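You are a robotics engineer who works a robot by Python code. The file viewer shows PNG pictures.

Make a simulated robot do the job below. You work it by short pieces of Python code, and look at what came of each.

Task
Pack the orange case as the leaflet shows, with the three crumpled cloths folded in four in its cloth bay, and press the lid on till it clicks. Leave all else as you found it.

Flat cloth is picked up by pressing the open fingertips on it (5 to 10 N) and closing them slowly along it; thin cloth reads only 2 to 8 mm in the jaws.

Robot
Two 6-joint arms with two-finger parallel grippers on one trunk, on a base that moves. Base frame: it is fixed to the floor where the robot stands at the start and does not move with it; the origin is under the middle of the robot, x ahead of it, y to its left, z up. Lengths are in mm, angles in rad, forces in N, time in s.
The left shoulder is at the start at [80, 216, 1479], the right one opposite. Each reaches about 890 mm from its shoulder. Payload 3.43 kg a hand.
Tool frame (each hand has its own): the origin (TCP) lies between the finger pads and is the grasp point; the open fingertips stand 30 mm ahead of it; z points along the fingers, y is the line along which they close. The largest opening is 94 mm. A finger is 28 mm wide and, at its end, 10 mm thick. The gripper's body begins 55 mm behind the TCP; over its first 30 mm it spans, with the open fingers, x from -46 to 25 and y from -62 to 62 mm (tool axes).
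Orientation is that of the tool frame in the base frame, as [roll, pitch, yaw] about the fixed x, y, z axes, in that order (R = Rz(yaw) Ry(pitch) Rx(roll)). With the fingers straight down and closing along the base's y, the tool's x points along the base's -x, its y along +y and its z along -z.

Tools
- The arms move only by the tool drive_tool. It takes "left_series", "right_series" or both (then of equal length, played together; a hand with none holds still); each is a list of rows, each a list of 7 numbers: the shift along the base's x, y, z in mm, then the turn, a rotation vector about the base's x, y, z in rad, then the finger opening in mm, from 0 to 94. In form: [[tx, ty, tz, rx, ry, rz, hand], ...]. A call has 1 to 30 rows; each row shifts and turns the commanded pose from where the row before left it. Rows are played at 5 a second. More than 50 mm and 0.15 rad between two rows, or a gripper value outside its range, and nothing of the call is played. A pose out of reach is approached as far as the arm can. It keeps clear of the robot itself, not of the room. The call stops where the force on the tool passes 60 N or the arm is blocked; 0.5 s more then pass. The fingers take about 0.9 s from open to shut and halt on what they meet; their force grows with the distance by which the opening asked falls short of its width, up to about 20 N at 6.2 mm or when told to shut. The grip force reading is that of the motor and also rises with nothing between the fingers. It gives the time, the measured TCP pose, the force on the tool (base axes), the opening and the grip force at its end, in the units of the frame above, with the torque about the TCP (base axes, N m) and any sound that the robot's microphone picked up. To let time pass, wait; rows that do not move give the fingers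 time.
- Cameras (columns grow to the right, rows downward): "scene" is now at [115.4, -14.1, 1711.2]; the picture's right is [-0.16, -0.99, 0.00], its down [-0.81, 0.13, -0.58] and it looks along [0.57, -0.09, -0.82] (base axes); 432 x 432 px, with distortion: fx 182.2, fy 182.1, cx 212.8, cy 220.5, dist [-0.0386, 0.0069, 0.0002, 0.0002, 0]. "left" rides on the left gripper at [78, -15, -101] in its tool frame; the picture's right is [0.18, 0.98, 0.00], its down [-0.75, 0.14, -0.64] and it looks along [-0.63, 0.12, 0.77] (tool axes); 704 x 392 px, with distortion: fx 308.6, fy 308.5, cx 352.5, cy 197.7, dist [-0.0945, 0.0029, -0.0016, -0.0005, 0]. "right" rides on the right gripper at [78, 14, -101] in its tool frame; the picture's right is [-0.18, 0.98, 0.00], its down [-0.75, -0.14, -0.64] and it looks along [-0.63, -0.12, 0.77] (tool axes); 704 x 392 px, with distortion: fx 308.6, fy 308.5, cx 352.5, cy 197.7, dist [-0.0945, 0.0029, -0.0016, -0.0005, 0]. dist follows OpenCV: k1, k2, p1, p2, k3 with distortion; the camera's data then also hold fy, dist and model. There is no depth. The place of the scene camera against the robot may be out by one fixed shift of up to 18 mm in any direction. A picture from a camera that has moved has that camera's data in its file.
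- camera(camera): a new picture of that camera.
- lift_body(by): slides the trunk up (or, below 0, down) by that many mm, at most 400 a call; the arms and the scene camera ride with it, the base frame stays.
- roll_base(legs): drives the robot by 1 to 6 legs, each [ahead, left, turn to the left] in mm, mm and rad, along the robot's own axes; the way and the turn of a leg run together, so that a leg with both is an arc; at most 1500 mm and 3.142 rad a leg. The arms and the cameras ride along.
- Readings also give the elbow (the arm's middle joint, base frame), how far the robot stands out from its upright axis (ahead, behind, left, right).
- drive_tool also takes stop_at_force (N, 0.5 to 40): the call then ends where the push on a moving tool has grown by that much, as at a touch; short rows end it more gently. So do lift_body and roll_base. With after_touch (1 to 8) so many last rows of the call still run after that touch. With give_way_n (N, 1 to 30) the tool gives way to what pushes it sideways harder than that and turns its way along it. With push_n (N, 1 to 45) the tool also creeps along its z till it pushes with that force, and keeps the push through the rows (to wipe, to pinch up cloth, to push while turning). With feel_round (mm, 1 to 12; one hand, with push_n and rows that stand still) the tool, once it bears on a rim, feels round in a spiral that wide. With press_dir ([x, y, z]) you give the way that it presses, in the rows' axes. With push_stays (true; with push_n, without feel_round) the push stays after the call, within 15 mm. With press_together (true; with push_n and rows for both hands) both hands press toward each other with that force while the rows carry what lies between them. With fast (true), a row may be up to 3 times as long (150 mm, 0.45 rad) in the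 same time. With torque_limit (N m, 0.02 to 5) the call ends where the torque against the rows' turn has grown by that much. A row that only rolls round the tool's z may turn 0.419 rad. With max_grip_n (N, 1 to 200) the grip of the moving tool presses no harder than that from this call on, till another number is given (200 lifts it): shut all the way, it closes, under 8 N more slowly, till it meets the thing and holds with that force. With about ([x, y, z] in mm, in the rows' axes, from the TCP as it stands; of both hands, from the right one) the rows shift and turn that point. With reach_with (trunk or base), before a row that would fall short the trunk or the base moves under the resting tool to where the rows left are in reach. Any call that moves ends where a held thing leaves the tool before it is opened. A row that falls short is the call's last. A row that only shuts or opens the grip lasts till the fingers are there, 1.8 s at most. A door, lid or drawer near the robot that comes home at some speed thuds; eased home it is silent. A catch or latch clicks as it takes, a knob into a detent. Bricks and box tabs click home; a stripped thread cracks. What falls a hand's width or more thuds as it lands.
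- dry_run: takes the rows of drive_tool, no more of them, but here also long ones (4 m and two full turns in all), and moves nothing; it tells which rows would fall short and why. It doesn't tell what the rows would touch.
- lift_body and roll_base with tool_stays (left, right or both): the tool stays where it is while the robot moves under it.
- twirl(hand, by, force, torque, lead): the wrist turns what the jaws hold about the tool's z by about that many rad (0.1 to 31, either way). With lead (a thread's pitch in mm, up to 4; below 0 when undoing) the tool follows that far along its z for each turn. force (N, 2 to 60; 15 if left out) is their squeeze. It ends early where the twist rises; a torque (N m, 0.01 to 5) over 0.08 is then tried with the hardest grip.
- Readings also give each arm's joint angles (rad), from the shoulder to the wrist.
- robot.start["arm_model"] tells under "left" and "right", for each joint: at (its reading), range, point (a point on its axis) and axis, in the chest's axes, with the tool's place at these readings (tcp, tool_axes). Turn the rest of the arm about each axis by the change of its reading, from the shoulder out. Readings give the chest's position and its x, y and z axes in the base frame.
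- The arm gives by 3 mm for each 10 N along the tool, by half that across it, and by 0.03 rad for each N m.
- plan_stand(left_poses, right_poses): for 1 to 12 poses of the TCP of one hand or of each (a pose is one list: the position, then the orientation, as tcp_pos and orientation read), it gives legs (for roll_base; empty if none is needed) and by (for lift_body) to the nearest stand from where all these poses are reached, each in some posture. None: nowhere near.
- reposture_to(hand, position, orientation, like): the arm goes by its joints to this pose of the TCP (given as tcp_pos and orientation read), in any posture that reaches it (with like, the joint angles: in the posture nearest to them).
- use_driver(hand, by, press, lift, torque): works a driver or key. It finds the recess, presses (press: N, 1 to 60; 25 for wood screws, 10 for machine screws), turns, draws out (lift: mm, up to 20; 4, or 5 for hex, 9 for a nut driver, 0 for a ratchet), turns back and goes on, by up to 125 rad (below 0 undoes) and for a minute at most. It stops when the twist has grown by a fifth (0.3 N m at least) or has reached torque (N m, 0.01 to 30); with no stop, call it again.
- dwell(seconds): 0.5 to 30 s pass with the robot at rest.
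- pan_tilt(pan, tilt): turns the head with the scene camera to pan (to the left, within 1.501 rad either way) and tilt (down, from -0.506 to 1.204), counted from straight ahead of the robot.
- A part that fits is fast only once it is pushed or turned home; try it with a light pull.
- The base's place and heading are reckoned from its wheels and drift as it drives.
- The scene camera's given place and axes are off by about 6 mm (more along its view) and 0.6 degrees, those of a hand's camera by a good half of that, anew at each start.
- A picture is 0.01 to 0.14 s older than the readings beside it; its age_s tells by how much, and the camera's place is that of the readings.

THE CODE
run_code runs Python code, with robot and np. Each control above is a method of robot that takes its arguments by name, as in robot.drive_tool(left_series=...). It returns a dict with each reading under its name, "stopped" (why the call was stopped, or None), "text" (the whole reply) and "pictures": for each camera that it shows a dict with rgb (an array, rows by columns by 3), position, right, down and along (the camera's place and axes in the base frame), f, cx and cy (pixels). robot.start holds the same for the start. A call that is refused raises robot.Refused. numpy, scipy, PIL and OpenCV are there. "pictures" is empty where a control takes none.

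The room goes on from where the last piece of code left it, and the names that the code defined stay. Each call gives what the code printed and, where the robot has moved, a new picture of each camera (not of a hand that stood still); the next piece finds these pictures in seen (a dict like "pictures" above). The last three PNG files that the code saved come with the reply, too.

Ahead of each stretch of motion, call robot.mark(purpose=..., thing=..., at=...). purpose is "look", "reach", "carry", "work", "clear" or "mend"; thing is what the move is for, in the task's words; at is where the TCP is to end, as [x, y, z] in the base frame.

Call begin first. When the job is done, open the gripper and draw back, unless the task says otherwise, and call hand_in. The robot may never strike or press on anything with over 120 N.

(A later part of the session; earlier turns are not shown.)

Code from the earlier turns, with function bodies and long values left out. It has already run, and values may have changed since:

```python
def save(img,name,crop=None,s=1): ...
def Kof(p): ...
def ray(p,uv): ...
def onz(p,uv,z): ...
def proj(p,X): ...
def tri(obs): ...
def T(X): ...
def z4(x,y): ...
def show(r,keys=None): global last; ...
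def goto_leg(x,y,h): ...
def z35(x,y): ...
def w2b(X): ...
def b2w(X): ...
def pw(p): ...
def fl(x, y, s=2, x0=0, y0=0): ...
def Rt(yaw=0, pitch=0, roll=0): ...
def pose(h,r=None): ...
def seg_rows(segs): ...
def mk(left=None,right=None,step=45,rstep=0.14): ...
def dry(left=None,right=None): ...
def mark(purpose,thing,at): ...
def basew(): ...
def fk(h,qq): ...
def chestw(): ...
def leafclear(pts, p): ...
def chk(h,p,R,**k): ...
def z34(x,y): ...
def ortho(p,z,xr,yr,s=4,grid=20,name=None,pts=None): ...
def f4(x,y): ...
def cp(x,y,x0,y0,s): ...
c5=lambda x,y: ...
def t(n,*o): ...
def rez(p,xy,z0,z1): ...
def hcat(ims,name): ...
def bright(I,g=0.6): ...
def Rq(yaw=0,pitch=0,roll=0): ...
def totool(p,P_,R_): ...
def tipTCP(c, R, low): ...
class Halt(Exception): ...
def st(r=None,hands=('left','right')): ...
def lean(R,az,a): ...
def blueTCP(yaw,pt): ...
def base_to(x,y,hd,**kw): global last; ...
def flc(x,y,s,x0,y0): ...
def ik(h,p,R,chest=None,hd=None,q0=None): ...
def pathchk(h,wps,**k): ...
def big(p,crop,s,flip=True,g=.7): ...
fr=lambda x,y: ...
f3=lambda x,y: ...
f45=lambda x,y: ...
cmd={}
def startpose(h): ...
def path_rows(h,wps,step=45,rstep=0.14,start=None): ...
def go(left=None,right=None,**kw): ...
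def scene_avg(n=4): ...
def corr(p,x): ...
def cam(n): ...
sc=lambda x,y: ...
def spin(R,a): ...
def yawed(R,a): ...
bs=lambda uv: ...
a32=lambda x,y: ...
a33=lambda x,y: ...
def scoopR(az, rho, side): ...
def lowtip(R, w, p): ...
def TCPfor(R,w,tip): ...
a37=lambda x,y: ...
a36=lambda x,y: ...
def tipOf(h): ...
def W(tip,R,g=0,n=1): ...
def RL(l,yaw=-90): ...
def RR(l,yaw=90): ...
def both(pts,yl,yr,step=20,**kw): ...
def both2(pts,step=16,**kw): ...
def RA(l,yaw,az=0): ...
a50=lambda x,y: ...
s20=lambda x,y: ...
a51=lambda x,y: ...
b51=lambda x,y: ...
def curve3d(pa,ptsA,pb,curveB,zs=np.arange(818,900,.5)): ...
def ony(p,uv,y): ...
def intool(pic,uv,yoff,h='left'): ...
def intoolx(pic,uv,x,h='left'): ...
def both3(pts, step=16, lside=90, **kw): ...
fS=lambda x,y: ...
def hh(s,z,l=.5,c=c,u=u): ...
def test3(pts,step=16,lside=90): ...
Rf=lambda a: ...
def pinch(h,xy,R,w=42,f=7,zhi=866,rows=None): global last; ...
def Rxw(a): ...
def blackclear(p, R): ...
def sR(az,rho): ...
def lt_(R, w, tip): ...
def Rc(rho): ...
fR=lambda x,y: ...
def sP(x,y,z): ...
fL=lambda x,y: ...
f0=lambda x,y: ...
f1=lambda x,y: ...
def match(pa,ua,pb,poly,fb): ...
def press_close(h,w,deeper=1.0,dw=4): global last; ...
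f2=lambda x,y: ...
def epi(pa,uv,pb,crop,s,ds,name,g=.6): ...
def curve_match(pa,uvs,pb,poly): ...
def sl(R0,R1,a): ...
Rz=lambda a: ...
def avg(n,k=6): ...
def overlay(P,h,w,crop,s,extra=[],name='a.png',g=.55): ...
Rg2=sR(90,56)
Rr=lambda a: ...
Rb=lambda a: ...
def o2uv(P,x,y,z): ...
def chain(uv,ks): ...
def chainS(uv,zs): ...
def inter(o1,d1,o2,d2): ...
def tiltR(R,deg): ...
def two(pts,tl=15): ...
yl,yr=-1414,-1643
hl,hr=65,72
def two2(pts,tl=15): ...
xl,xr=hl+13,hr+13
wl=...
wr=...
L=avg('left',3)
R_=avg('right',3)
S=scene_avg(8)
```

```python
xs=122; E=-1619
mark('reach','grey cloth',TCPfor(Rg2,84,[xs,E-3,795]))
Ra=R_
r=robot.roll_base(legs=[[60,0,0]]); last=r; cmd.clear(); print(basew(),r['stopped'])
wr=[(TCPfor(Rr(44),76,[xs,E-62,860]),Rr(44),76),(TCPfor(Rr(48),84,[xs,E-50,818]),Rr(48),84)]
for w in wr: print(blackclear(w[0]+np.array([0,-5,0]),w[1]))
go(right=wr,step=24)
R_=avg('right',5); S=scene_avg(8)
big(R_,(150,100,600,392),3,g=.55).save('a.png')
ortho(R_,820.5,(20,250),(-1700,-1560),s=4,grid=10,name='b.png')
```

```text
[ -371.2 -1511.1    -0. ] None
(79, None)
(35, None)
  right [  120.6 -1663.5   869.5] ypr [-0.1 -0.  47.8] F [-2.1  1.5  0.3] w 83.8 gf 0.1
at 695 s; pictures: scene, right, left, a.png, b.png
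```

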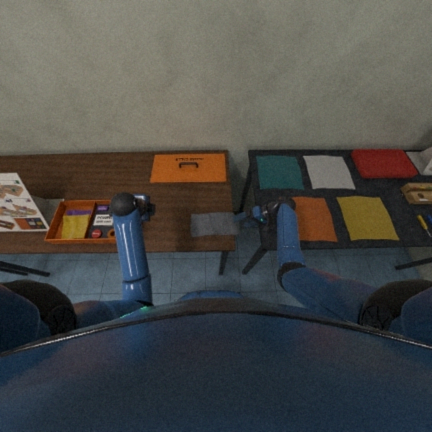

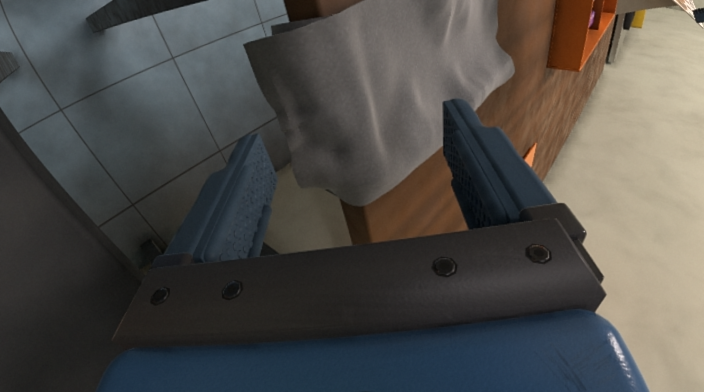

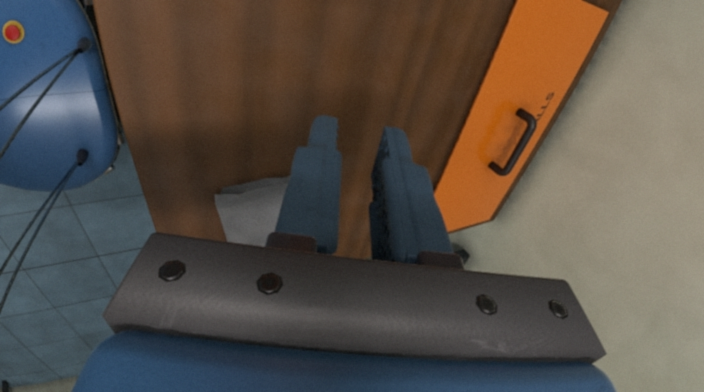

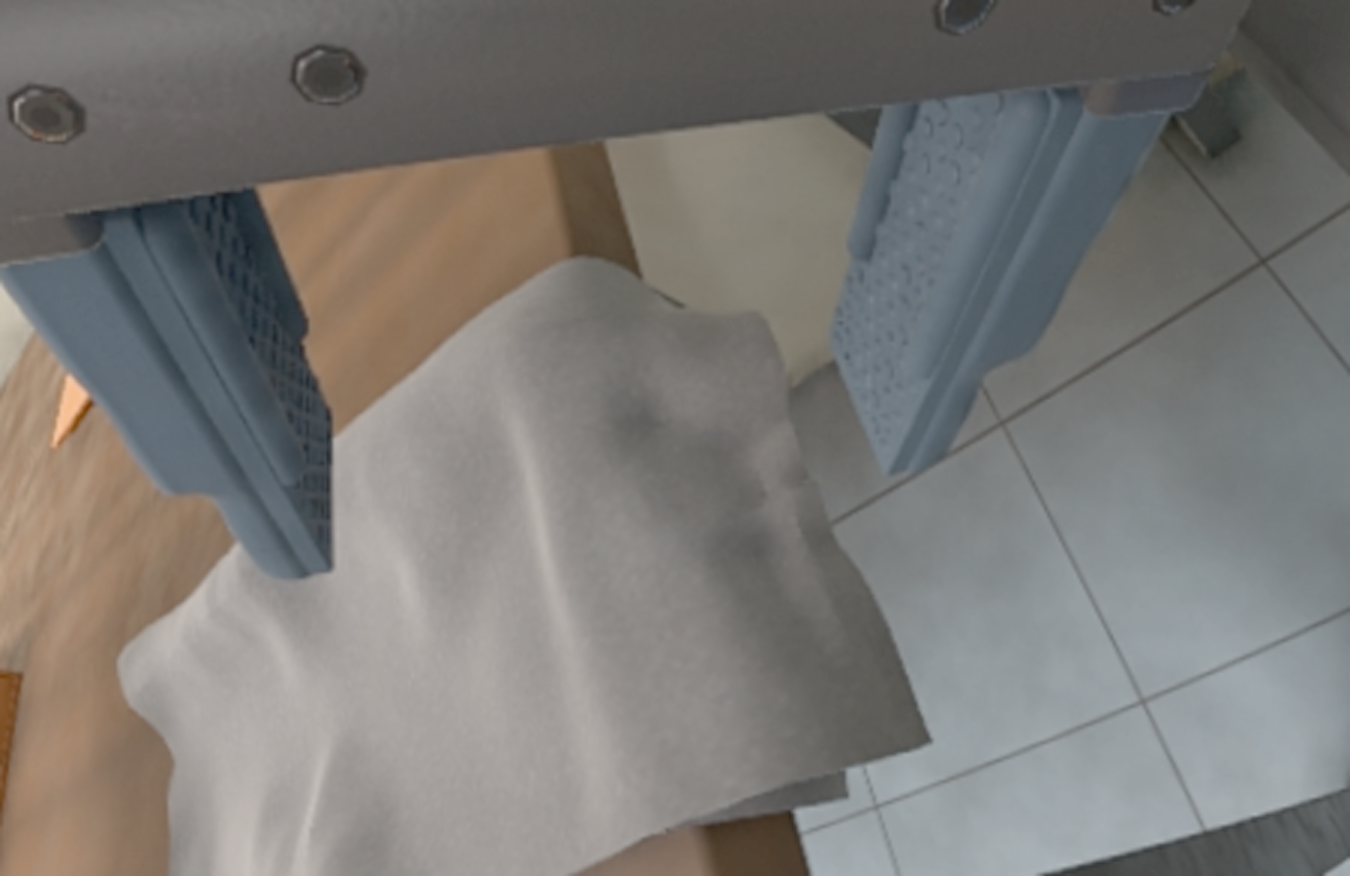

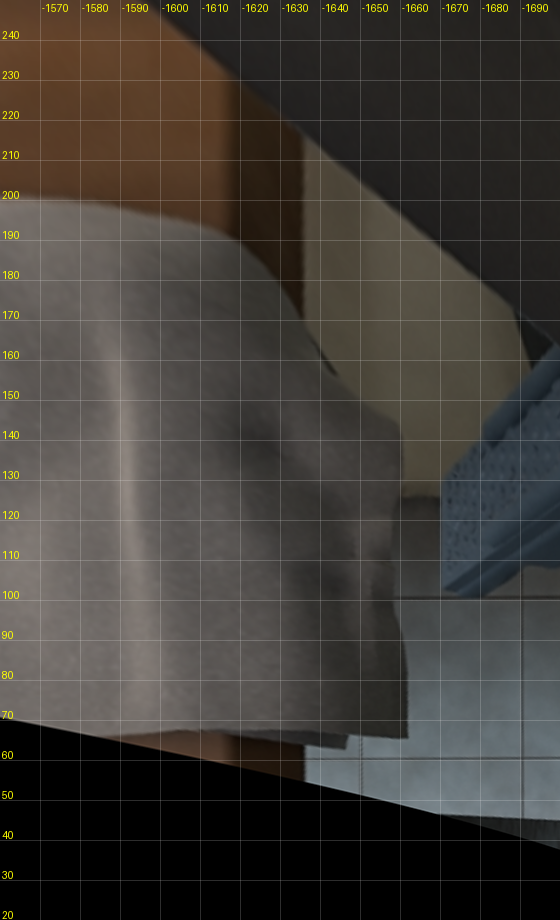

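```python
t('top near',(R_,fl(931,742,3,150,100)),(Ra,fl(706,668)))
t('bottom near',(R_,fl(846,798,3,150,100)),(Ra,fl(662,659)))
t('bottom near2',(R_,fl(846,771,3,150,100)),(Ra,fl(675,645)))
pr=[fl(x,y) for x,y in [(706,668),(722,625),(737,585),(752,555),(775,520),(788,500),(775,470),(760,440),(752,410)]]
pl=[fl(x,y,3,150,100) for x,y in [(880,610),(832,525),(800,450),(785,370),(760,315),(690,310),(640,275)]]
curve_match(R_,pl,Ra,pr)
ortho(S,812,(20,250),(-1700,-1560),s=4,grid=10,name='b.png')
```

```text
top near [   67.5 -1654.9   806.1] [0.8 0.8]
bottom near [   64.1 -1637.9   807.1] [0.9 0.9]
bottom near2 [   66.8 -1644.8   816.7] [0. 0.]
[260.  88.] -> [   90.  -1653.1   805. ] err 0.4 [340.1  84.5]
[276.  116.3] -> [  103.  -1655.2   814.2] err 0.1 [332.6 103. ]
[286.7 141.3] -> [  112.5 -1659.9   824.6] err 0.3 [324.  118.8]
[291.7 168. ] -> [  130.5 -1659.7   819.1] err 0.2 [315.3 132. ]
[300.  186.3] -> [  144.6 -1658.4   818.2] err 0.1 [310.6 144.5]
[323.3 188. ] -> [  130.8 -1662.8   847.9] err 0.0 [314.8 154.1]
[340.  199.7] -> [  172.2 -1634.7   819.7] err 0.1 [323.8 173.4]
at 695 s; pictures: b.png
```

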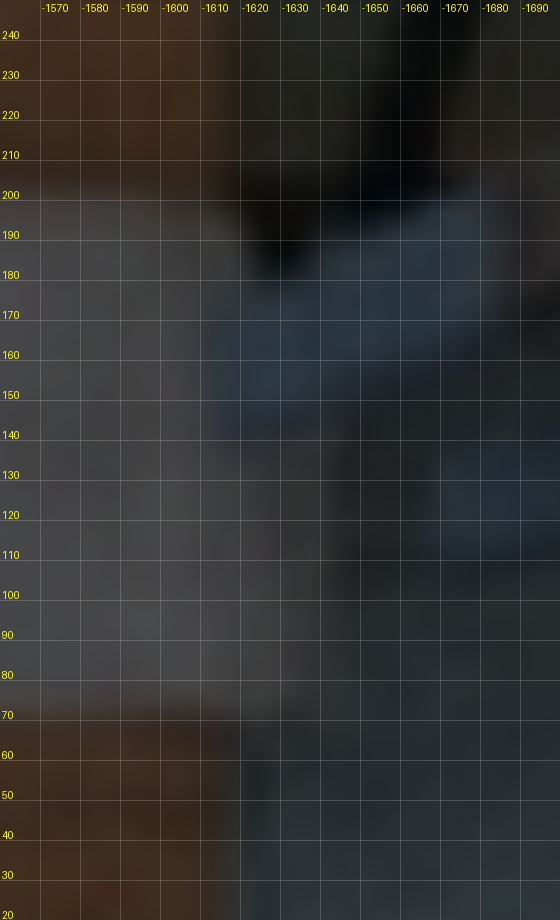

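```python
import inspect
print(pose('right'), pose('left'), basew(), E)
pr=avg('right',4); ps=scene_avg(4)
big(pr,(0,0,704,392),2,True,1.0) if False else None
from PIL import Image
Image.fromarray(np.clip(pr['rgb'],0,255).astype(np.uint8)[::-1,::-1]).resize((1408,784),Image.LANCZOS).save('/tmp/r.png')
Image.fromarray(np.clip(ps['rgb'],0,255).astype(np.uint8)).resize((1080,1080),Image.LANCZOS).save('/tmp/s.png')
```

```text
(array([  120.6, -1663.5,   869.5]), array([[-1. ,  0. ,  0. ],
       [ 0. ,  0.7,  0.7],
       [ 0. ,  0.7, -0.7]])) (array([  104.5, -1255.3,  1016.9]), array([[ 0. ,  0.9,  0.4],
       [ 1. , -0. ,  0. ],
       [ 0. ,  0.4, -0.9]])) [ -371.5 -1511.1    -0. ] -1619
at 695 s; pictures: r.png, s.png
```

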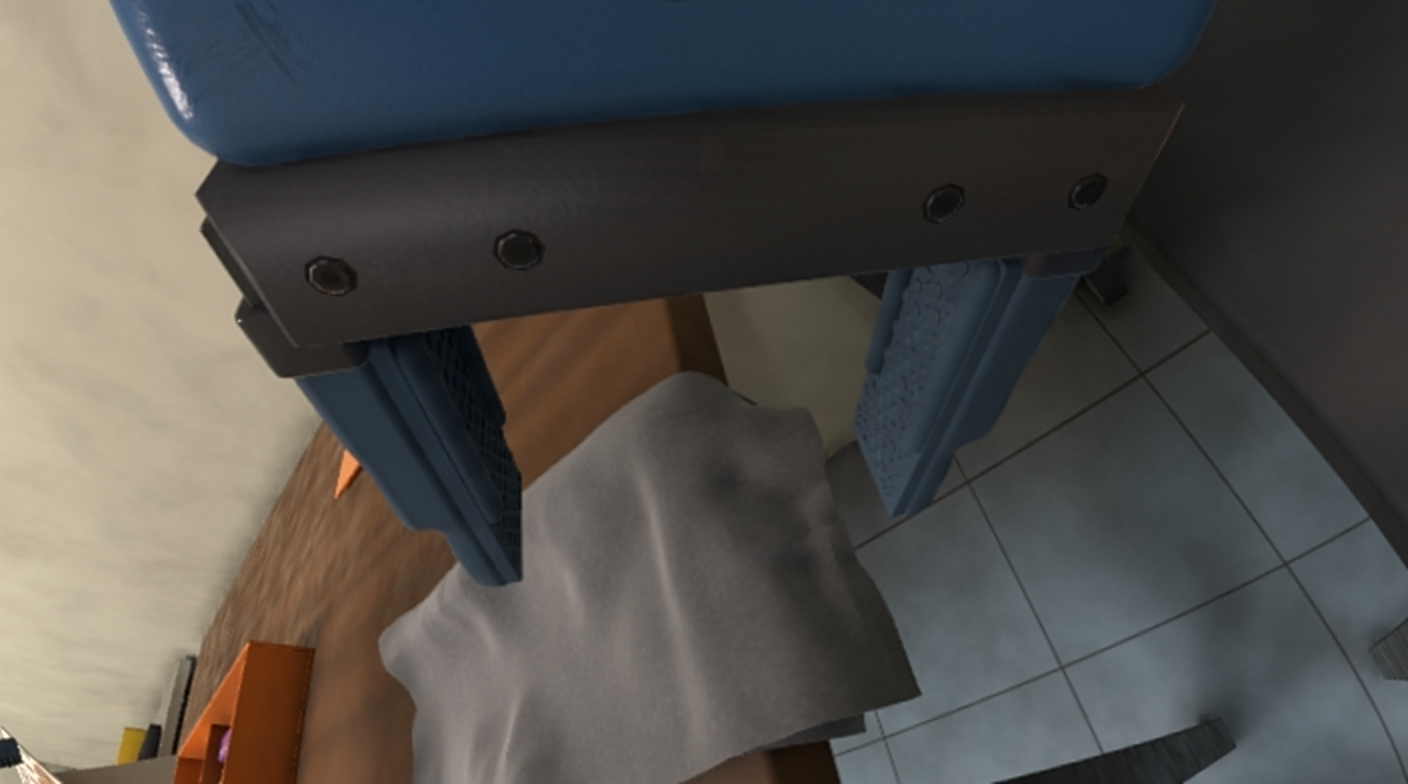

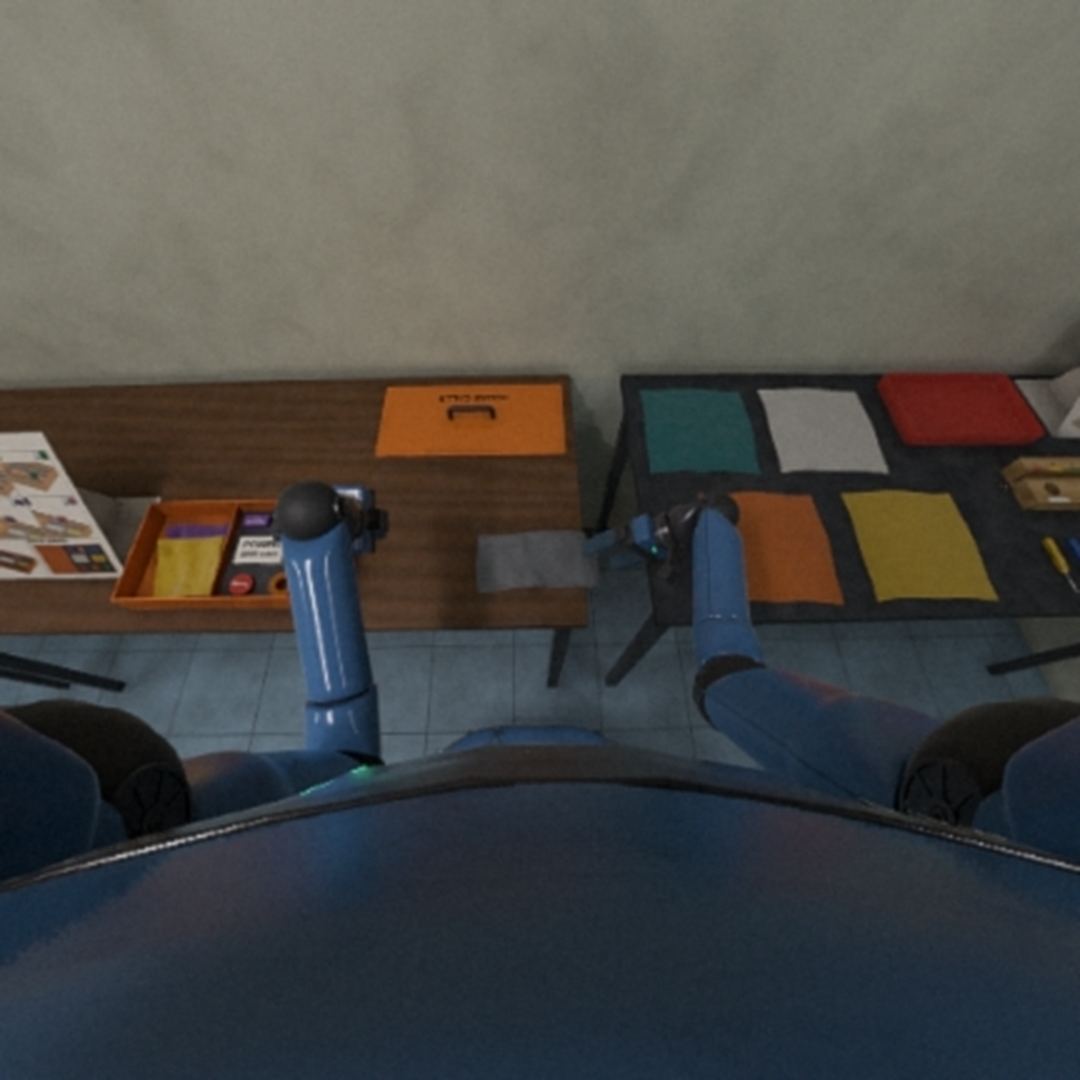

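```python
E=-1617.5; xs=120
for a in (48,52,56):
  for tip in ((xs,E-44,800),(xs,E-28,791),(xs,E-2,790),(xs,E-2,795)):
    R=Rr(a); p=TCPfor(R,84,tip)
    print(a,tip,np.round(p),blackclear(p+[0,-5,0],R), 'upper tip',np.round(p+30*R[:,2]+42*R[:,1]))
wps=[(TCPfor(Rr(50),84,(xs,E-44,799)),Rr(50),84),(TCPfor(Rr(54),84,(xs,E-28,791)),Rr(54),84),(TCPfor(Rg2,84,(xs,E-3,791)),Rg2,84)]
pathchk('right',wps)
```

```text
48 (120, -1661.5, 800) [  120. -1656.   851.] (20, None) upper tip [  120. -1605.   862.]
48 (120, -1645.5, 791) [  120. -1640.   842.] (25, None) upper tip [  120. -1589.   853.]
48 (120, -1619.5, 790) [  120. -1614.   841.] (47, 102) upper tip [  120. -1563.   852.]
48 (120, -1619.5, 795) [  120. -1614.   846.] (52, 107) upper tip [  120. -1563.   857.]
52 (120, -1661.5, 800) [  120. -1659.   852.] (12, None) upper tip [  120. -1610.   866.]
52 (120, -1645.5, 791) [  120. -1643.   843.] (15, None) upper tip [  120. -1594.   857.]
52 (120, -1619.5, 790) [  120. -1617.   842.] (35, 102) upper tip [  120. -1568.   856.]
52 (120, -1619.5, 795) [  120. -1617.   847.] (40, 107) upper tip [  120. -1568.   861.]
56 (120, -1661.5, 800) [  120. -1663.   852.] (6, None) upper tip [  120. -1615.   870.]
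56 (120, -1645.5, 791) [  120. -1647.   843.] (8, None) upper tip [  120. -1599.   861.]
56 (120, -1619.5, 790) [  120. -1621.   842.] (24, None) upper tip [  120. -1573.   860.]
56 (120, -1619.5, 795) [  120. -1621.   847.] (29, None) upper tip [  120. -1573.   865.]
right [  120.  -1657.5   850.5] maxerr 0.0 leaf 943 elbowz 1097 [0.19, 0.25, 0.0, 1.07, 0.85, -1.56, -0.32]
right [  120.  -1645.1   842.6] maxerr 0.0 leaf 930 elbowz 1100 [0.18, 0.27, 0.0, 0.97, 0.92, -1.53, -0.38]
right [  120.  -1621.9   842.6] maxerr 0.0 leaf 907 elbowz 1100 [0.14, 0.27, 0.0, 0.95, 0.96, -1.5, -0.37]
at 695 s; pictures: none, as the robot has not moved
```

```python
def TW(tip,a,w,n=1): 
    R=Rr(a); return (TCPfor(R,w,tip),R,w,n)
wps=[TW((xs,E-47,803),46,84),TW((xs,E-32,792),46,84),TW((xs,E-16,790),51,84),TW((xs,E-3,791),56,84)]
for p,R,w,n in wps: print(blackclear(p+[0,-5,0],R))
mark('reach','grey cloth',wps[-1][0])
r=go(right=wps,step=12)
def show(h='right',k=4,name='/tmp/r.png',crop=(0,0,704,392),s=2,g=.8):
    p=avg(h,k); big(p,crop,s,True,g).save(name); return p
pr=show()
```

```text
(26, None)
(29, None)
(28, None)
(25, None)
  right [  120.4 -1622.1   843.1] ypr [-0.  -0.  56.2] F [-0.3  0.3  2.1] w 83.8 gf 0.0
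at 697 s; pictures: scene, right, r.png
```

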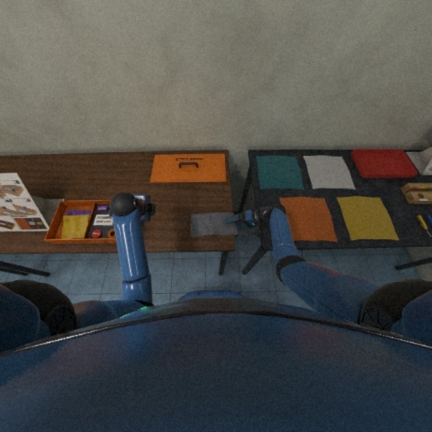

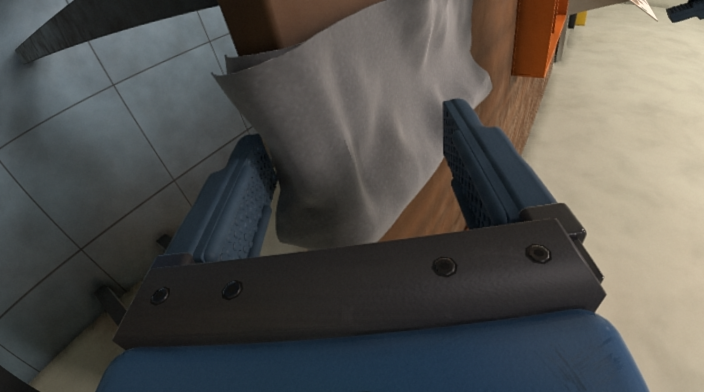

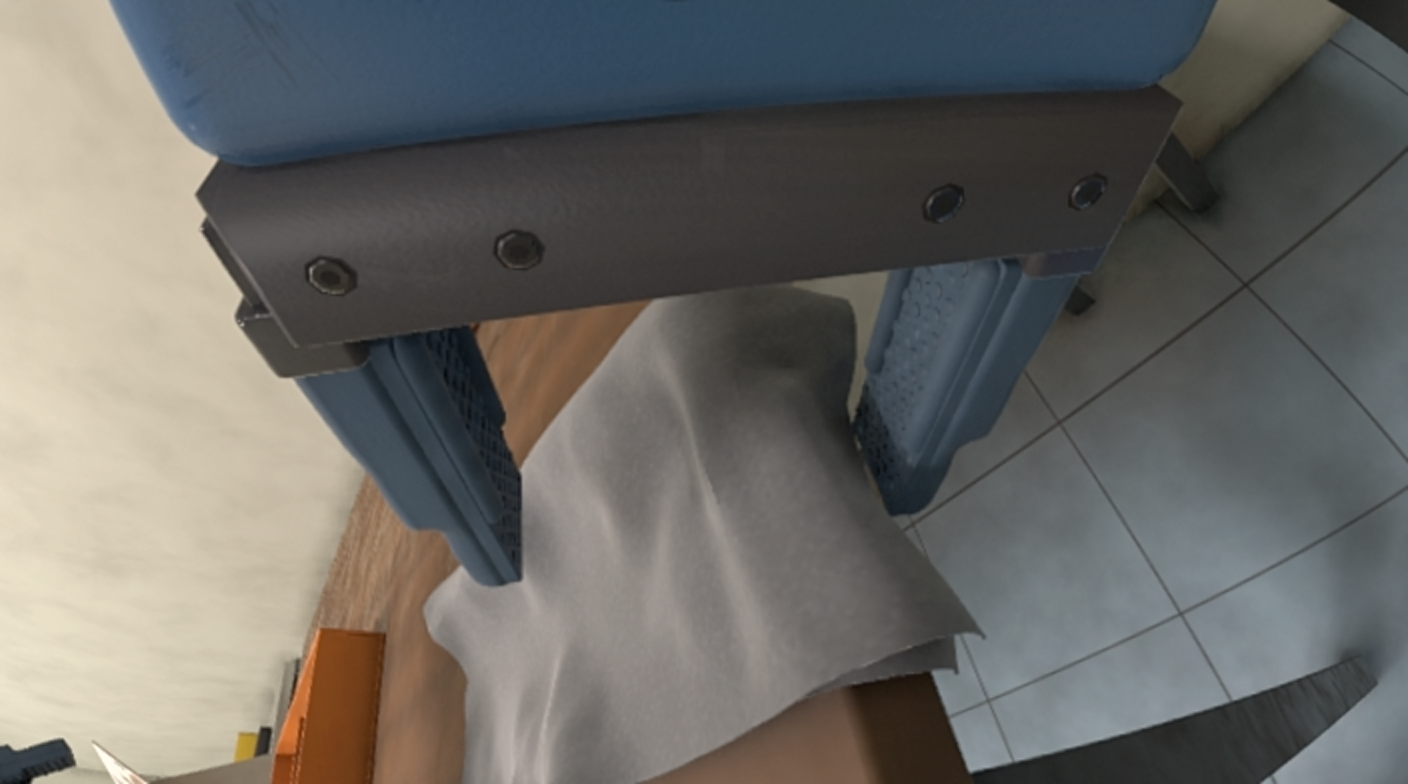

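```python
pA=avg('right',10)
im=big(pA,(380,130,520,350),6,True,.55); im.save('/tmp/z.png')
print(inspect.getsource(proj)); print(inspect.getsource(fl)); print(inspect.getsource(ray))
def pf(p,X):
    u=proj(p,np.array(X,float)); u=np.array(u).ravel(); return (703-u[0],391-u[1])
for X in [(106,E-3,791),(134,E-3,791),(106,E-40,816),(134,E-40,816),(106,E-40,805),(106,E-20,805),(134,E-20,805),(64,E-40,805),(64,E-21,807),(64,E,821),(64,E,795)]:
    print(X,np.round(pf(pA,X)), np.round((np.array(pf(pA,X))-[380,130])*6))
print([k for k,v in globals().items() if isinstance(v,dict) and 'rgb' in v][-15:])
```

```text
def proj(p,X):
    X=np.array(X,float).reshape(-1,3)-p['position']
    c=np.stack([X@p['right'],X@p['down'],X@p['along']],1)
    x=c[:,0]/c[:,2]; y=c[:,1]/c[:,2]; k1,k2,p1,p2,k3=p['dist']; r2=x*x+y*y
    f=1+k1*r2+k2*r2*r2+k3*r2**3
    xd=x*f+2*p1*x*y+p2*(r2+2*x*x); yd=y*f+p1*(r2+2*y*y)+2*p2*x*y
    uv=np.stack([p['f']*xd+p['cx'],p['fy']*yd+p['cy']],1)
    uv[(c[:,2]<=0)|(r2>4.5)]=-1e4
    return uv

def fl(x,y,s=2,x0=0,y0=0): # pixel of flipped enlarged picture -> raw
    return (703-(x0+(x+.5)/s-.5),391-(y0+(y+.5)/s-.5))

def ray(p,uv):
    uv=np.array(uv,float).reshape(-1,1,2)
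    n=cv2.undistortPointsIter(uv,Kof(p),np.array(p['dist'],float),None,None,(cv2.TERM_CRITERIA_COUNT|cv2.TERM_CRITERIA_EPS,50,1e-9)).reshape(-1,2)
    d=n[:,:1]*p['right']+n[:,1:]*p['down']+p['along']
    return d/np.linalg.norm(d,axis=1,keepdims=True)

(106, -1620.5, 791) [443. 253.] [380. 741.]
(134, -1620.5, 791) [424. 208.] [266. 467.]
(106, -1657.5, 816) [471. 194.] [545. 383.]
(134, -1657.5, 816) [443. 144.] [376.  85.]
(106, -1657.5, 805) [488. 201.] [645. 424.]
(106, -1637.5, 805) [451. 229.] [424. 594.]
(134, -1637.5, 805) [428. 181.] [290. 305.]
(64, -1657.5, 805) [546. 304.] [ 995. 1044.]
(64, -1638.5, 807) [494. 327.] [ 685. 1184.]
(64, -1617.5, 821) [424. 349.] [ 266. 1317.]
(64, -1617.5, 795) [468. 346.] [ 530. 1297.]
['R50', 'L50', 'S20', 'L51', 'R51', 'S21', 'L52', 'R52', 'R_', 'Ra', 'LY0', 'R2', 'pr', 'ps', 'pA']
at 697 s; pictures: z.png
```

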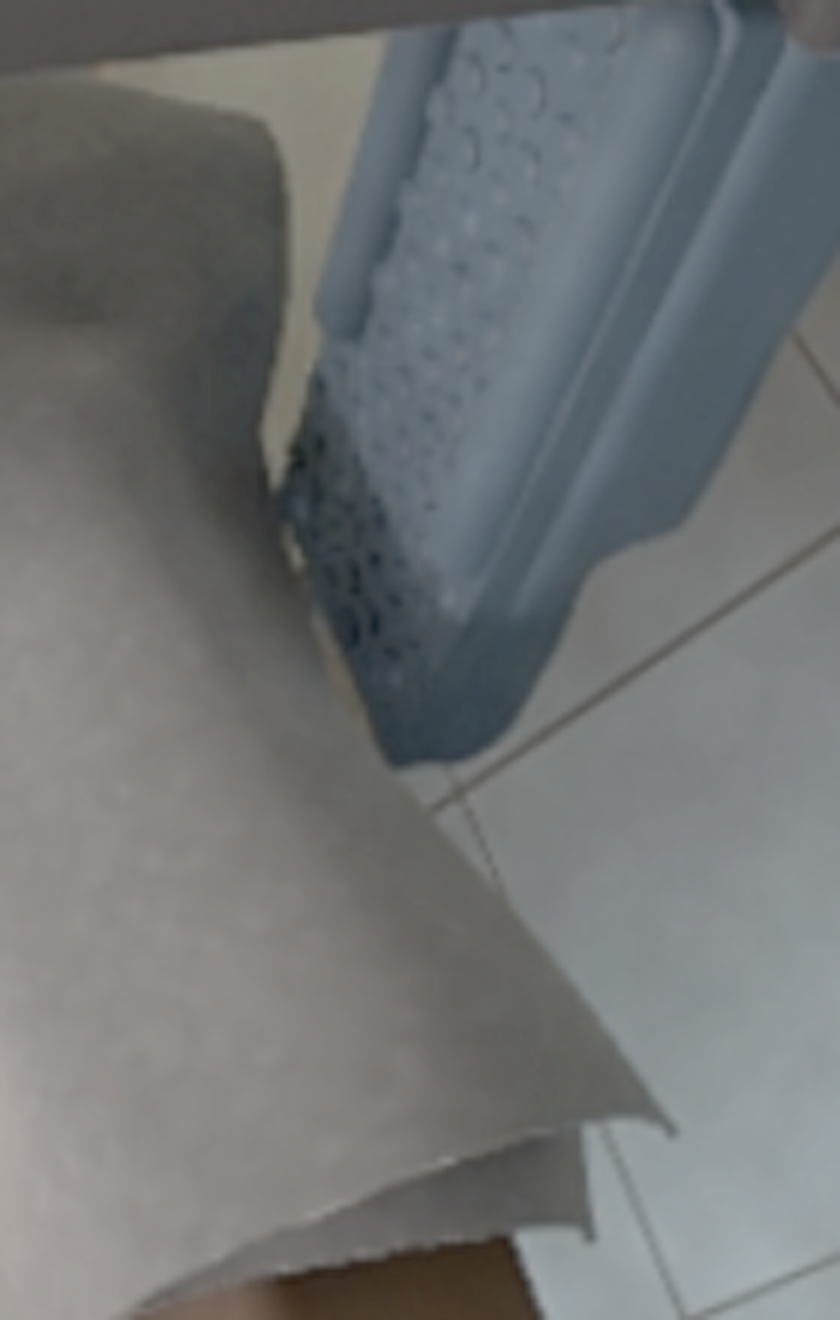

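```python
for k in ('R_','Ra','R2','pA'): print(k,np.round(globals()[k]['position']))
def onx(p,uv,x):
    d=ray(p,uv)[0]; return p['position']+d*(x-p['position'][0])/d[0]
for nm,(a,b) in dict(topc=(677,1135),botc=(593,1240),h1=(500,895),h2=(400,775),h3=(330,660),h4=(275,490),h5=(262,420),h6=(290,250),h7=(270,125),tb=(515,1235)).items():
    uv=fl(a,b,6,380,130); print(nm,[np.round(onx(pA,uv,x)).tolist() for x in ((55,62,70) if nm in('topc','botc','tb') else (80,95,110,125,140,160,180))])
pS=scene_avg(10)
ortho(pS,815,(20,240),(-1720,-1380),4,20,'/tmp/o.png')
```

```text
R_ [   44. -1728.   948.]
Ra [   -8. -1735.  1029.]
R2 [  105. -1504.   906.]
pA [   43. -1697.   911.]
topc [[55.0, -1669.0, 860.0], [62.0, -1651.0, 828.0], [70.0, -1631.0, 792.0]]
botc [[55.0, -1659.0, 851.0], [62.0, -1636.0, 815.0], [70.0, -1610.0, 773.0]]
h1 [[80.0, -1641.0, 818.0], [95.0, -1618.0, 780.0], [110.0, -1595.0, 741.0], [125.0, -1572.0, 703.0], [140.0, -1549.0, 665.0], [160.0, -1518.0, 614.0], [180.0, -1487.0, 563.0]]
h2 [[80.0, -1650.0, 837.0], [95.0, -1631.0, 807.0], [110.0, -1612.0, 777.0], [125.0, -1592.0, 746.0], [140.0, -1573.0, 716.0], [160.0, -1547.0, 676.0], [180.0, -1522.0, 635.0]]
h3 [[80.0, -1657.0, 850.0], [95.0, -1641.0, 824.0], [110.0, -1624.0, 799.0], [125.0, -1608.0, 774.0], [140.0, -1591.0, 749.0], [160.0, -1569.0, 715.0], [180.0, -1547.0, 682.0]]
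h4 [[80.0, -1666.0, 861.0], [95.0, -1652.0, 841.0], [110.0, -1639.0, 821.0], [125.0, -1626.0, 800.0], [140.0, -1613.0, 780.0], [160.0, -1596.0, 753.0], [180.0, -1578.0, 726.0]]
h5 [[80.0, -1668.0, 865.0], [95.0, -1657.0, 846.0], [110.0, -1645.0, 827.0], [125.0, -1633.0, 808.0], [140.0, -1621.0, 789.0], [160.0, -1605.0, 764.0], [180.0, -1589.0, 739.0]]
h6 [[80.0, -1675.0, 870.0], [95.0, -1666.0, 854.0], [110.0, -1657.0, 837.0], [125.0, -1648.0, 820.0], [140.0, -1639.0, 803.0], [160.0, -1626.0, 781.0], [180.0, -1614.0, 759.0]]
h7 [[80.0, -1679.0, 875.0], [95.0, -1671.0, 860.0], [110.0, -1663.0, 845.0], [125.0, -1656.0, 830.0], [140.0, -1648.0, 815.0], [160.0, -1638.0, 795.0], [180.0, -1628.0, 775.0]]
tb [[55.0, -1660.0, 857.0], [62.0, -1638.0, 824.0], [70.0, -1612.0, 786.0]]
at 697 s; pictures: o.png
```

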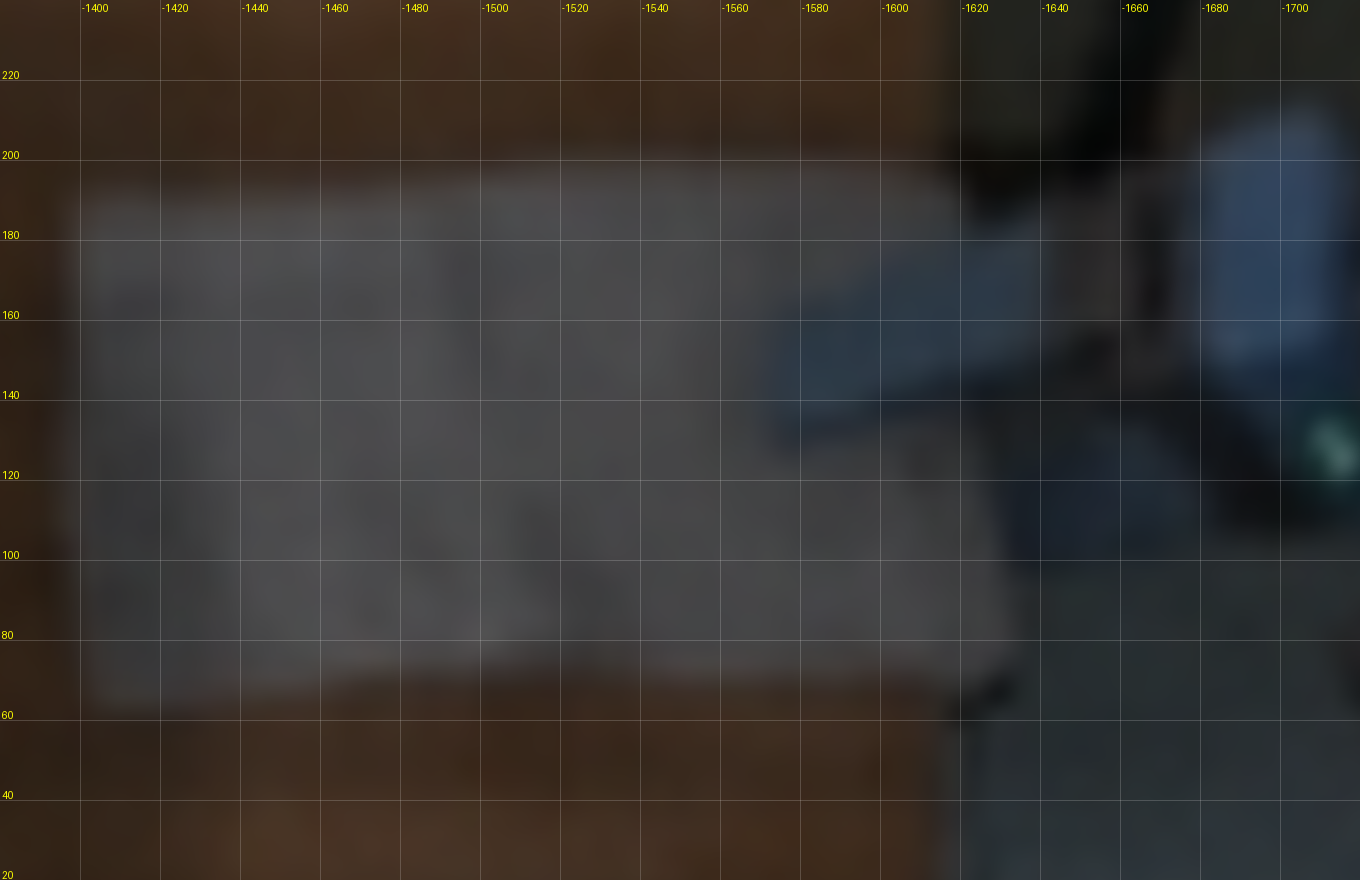

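```python
ortho(ps,815,(40,220),(-1700,-1560),5,20,'/tmp/o1.png'); ortho(pS,815,(40,220),(-1700,-1560),5,20,'/tmp/o2.png')
hcat([Image.open('/tmp/o1.png'),Image.open('/tmp/o2.png')],'/tmp/o.png')
big(R_,(250,100,560,392),3,True,.7).save('/tmp/z.png')
big(pA,(250,100,560,392),3,True,.7).save('/tmp/z2.png')
```

```text
at 697 s; pictures: o.png, z.png, z2.png
```

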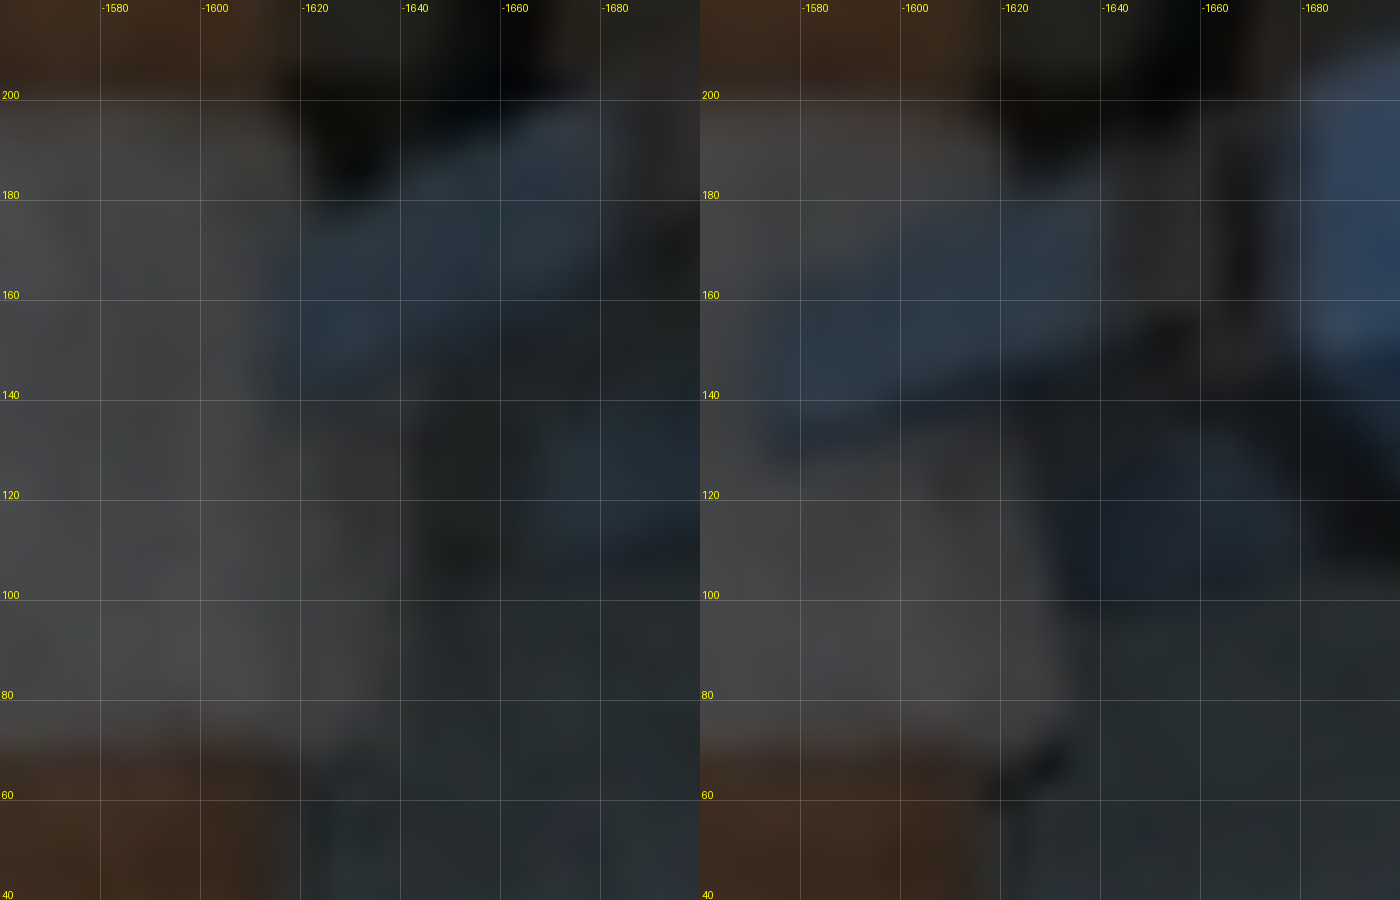

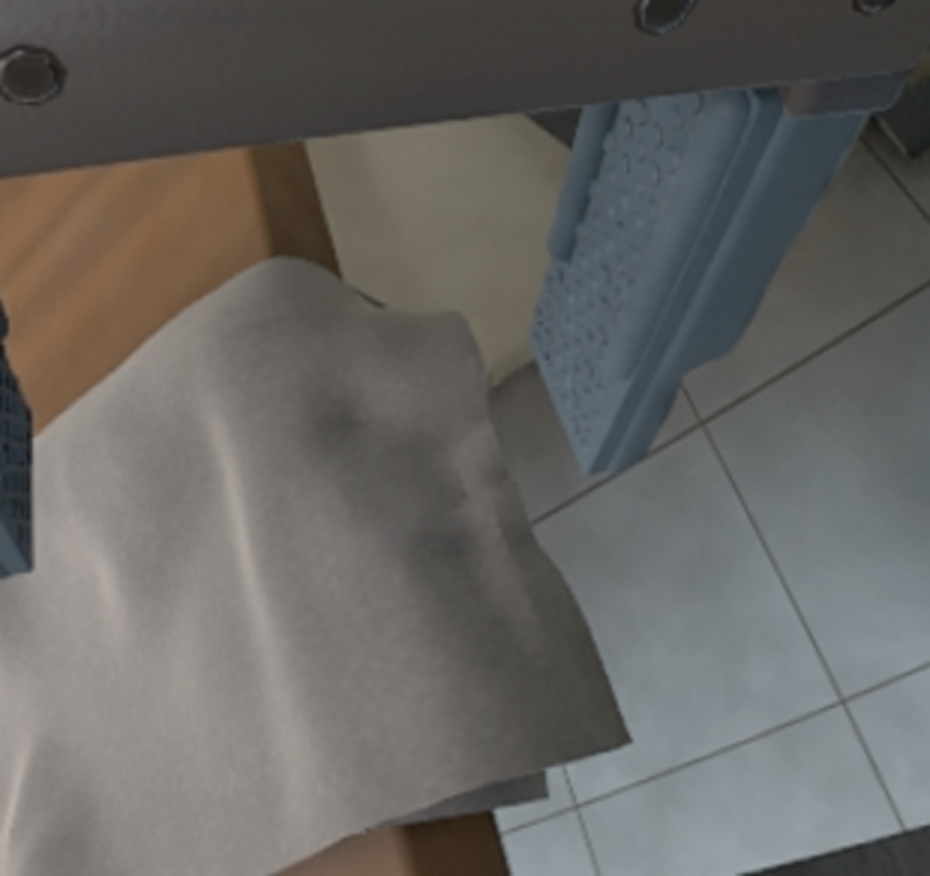

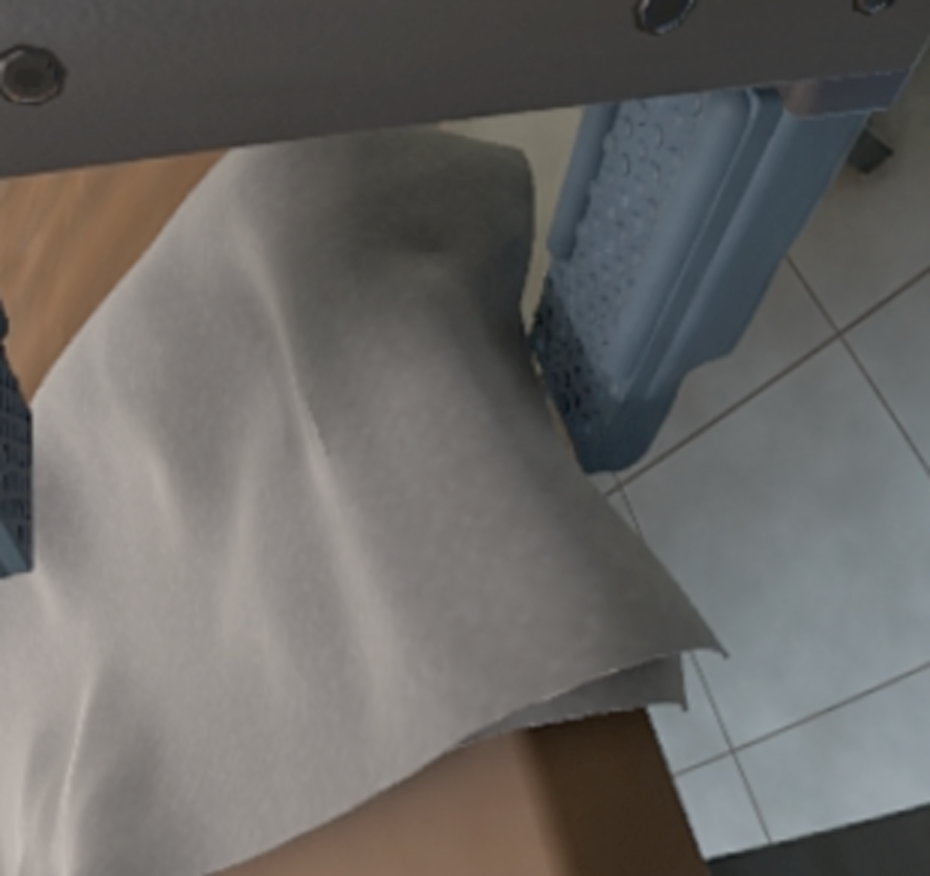

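```python
for nm,a,b in (('top',(630,742),(727,655)),('bot',(548,797),(686,708)),('botx',(495,810),(647,709)),('far',(462,315),(522,152)),('botedge',(410,824),(522,729))):
    X,res=tri([(R_,fl(*a,3,250,100)),(pA,fl(*b,3,250,100))]); print(nm,np.round(X),np.round(res,1))
# table's lower edge line
for (a,b) in ((650,712),(703,858)):
    d=ray(pA,fl(a,b,3,250,100))[0]; print(np.round(pA['position']+d*(E-pA['position'][1])/d[1]))
for (a,b) in ((522,729),(570,870)):
    d=ray(pA,fl(a,b,3,250,100))[0]; print(np.round(pA['position']+d*(821-pA['position'][2])/d[2]))
pl=avg('left',6); big(pl,(0,0,704,392),2,False,.7).save('/tmp/l.png')
```

```text
top [   48. -1699.   903.] [6.2 6.2]
bot [   72. -1606.   762.] [2.5 2.5]
botx [   67. -1620.   798.] [0.2 0.2]
far [  181. -1630.   773.] [3.9 3.9]
botedge [   65. -1625.   828.] [0.7 0.7]
[   68. -1618.   794.]
[   49. -1618.   794.]
[   66. -1618.   821.]
[   51. -1619.   821.]
at 697 s; pictures: l.png
```

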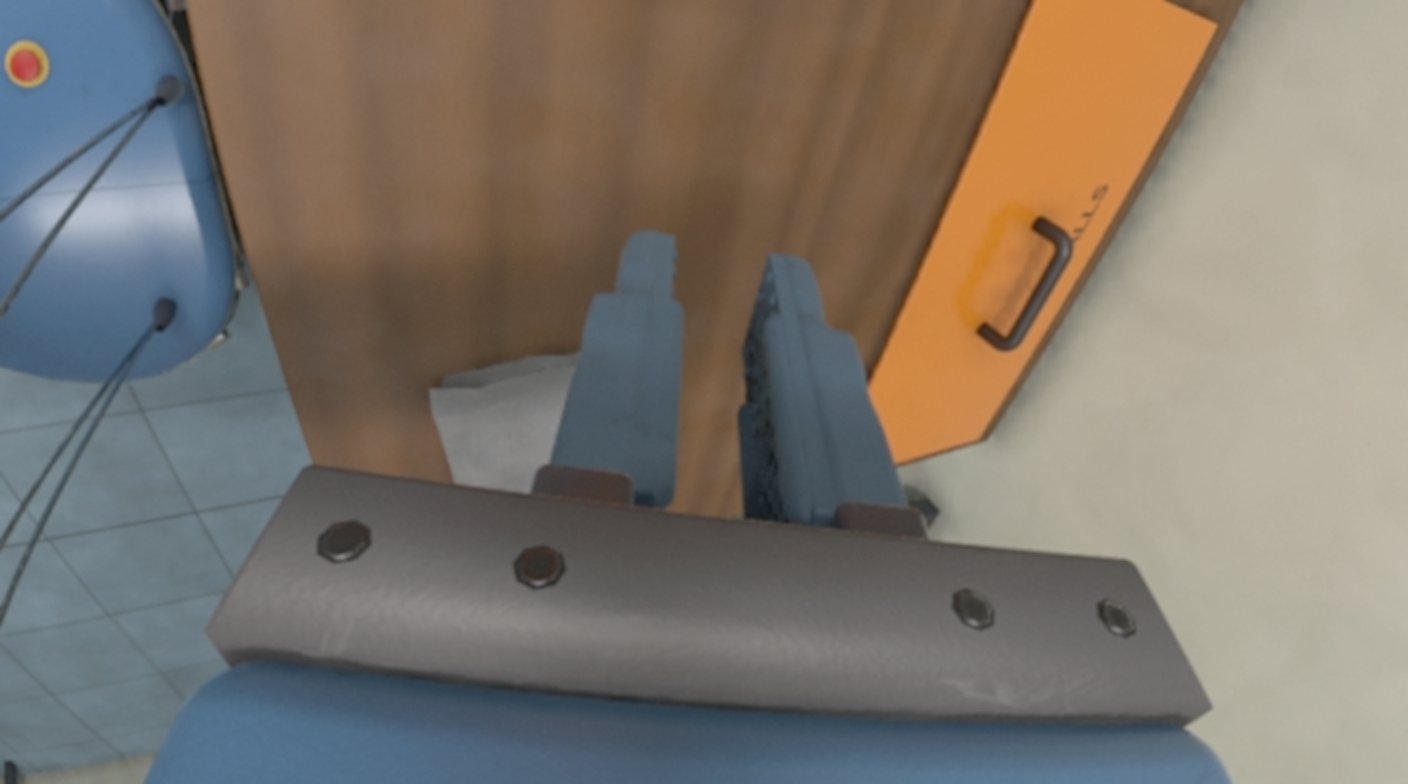

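```python
wps=[TW((xs,E-3,781),55,84),TW((xs,E+10,776),56,84)]
for p,R,w,n in wps: print(blackclear(p+[0,-5,0],R))
mark('reach','grey cloth',wps[-1][0])
r=go(right=wps,step=8)
pB=avg('right',8); big(pB,(250,60,560,392),3,True,.7).save('/tmp/z.png')
pS=scene_avg(8); ortho(pS,815,(40,220),(-1700,-1560),5,20,'/tmp/o2.png')
```

```text
(17, 93)
(18, 88)
  right [  120.1 -1608.5   827.3] ypr [-0.  -0.  55.7] F [-1.7  0.2  1.8] w 83.8 gf 0.1
at 698 s; pictures: scene, right, z.png, o2.png
```

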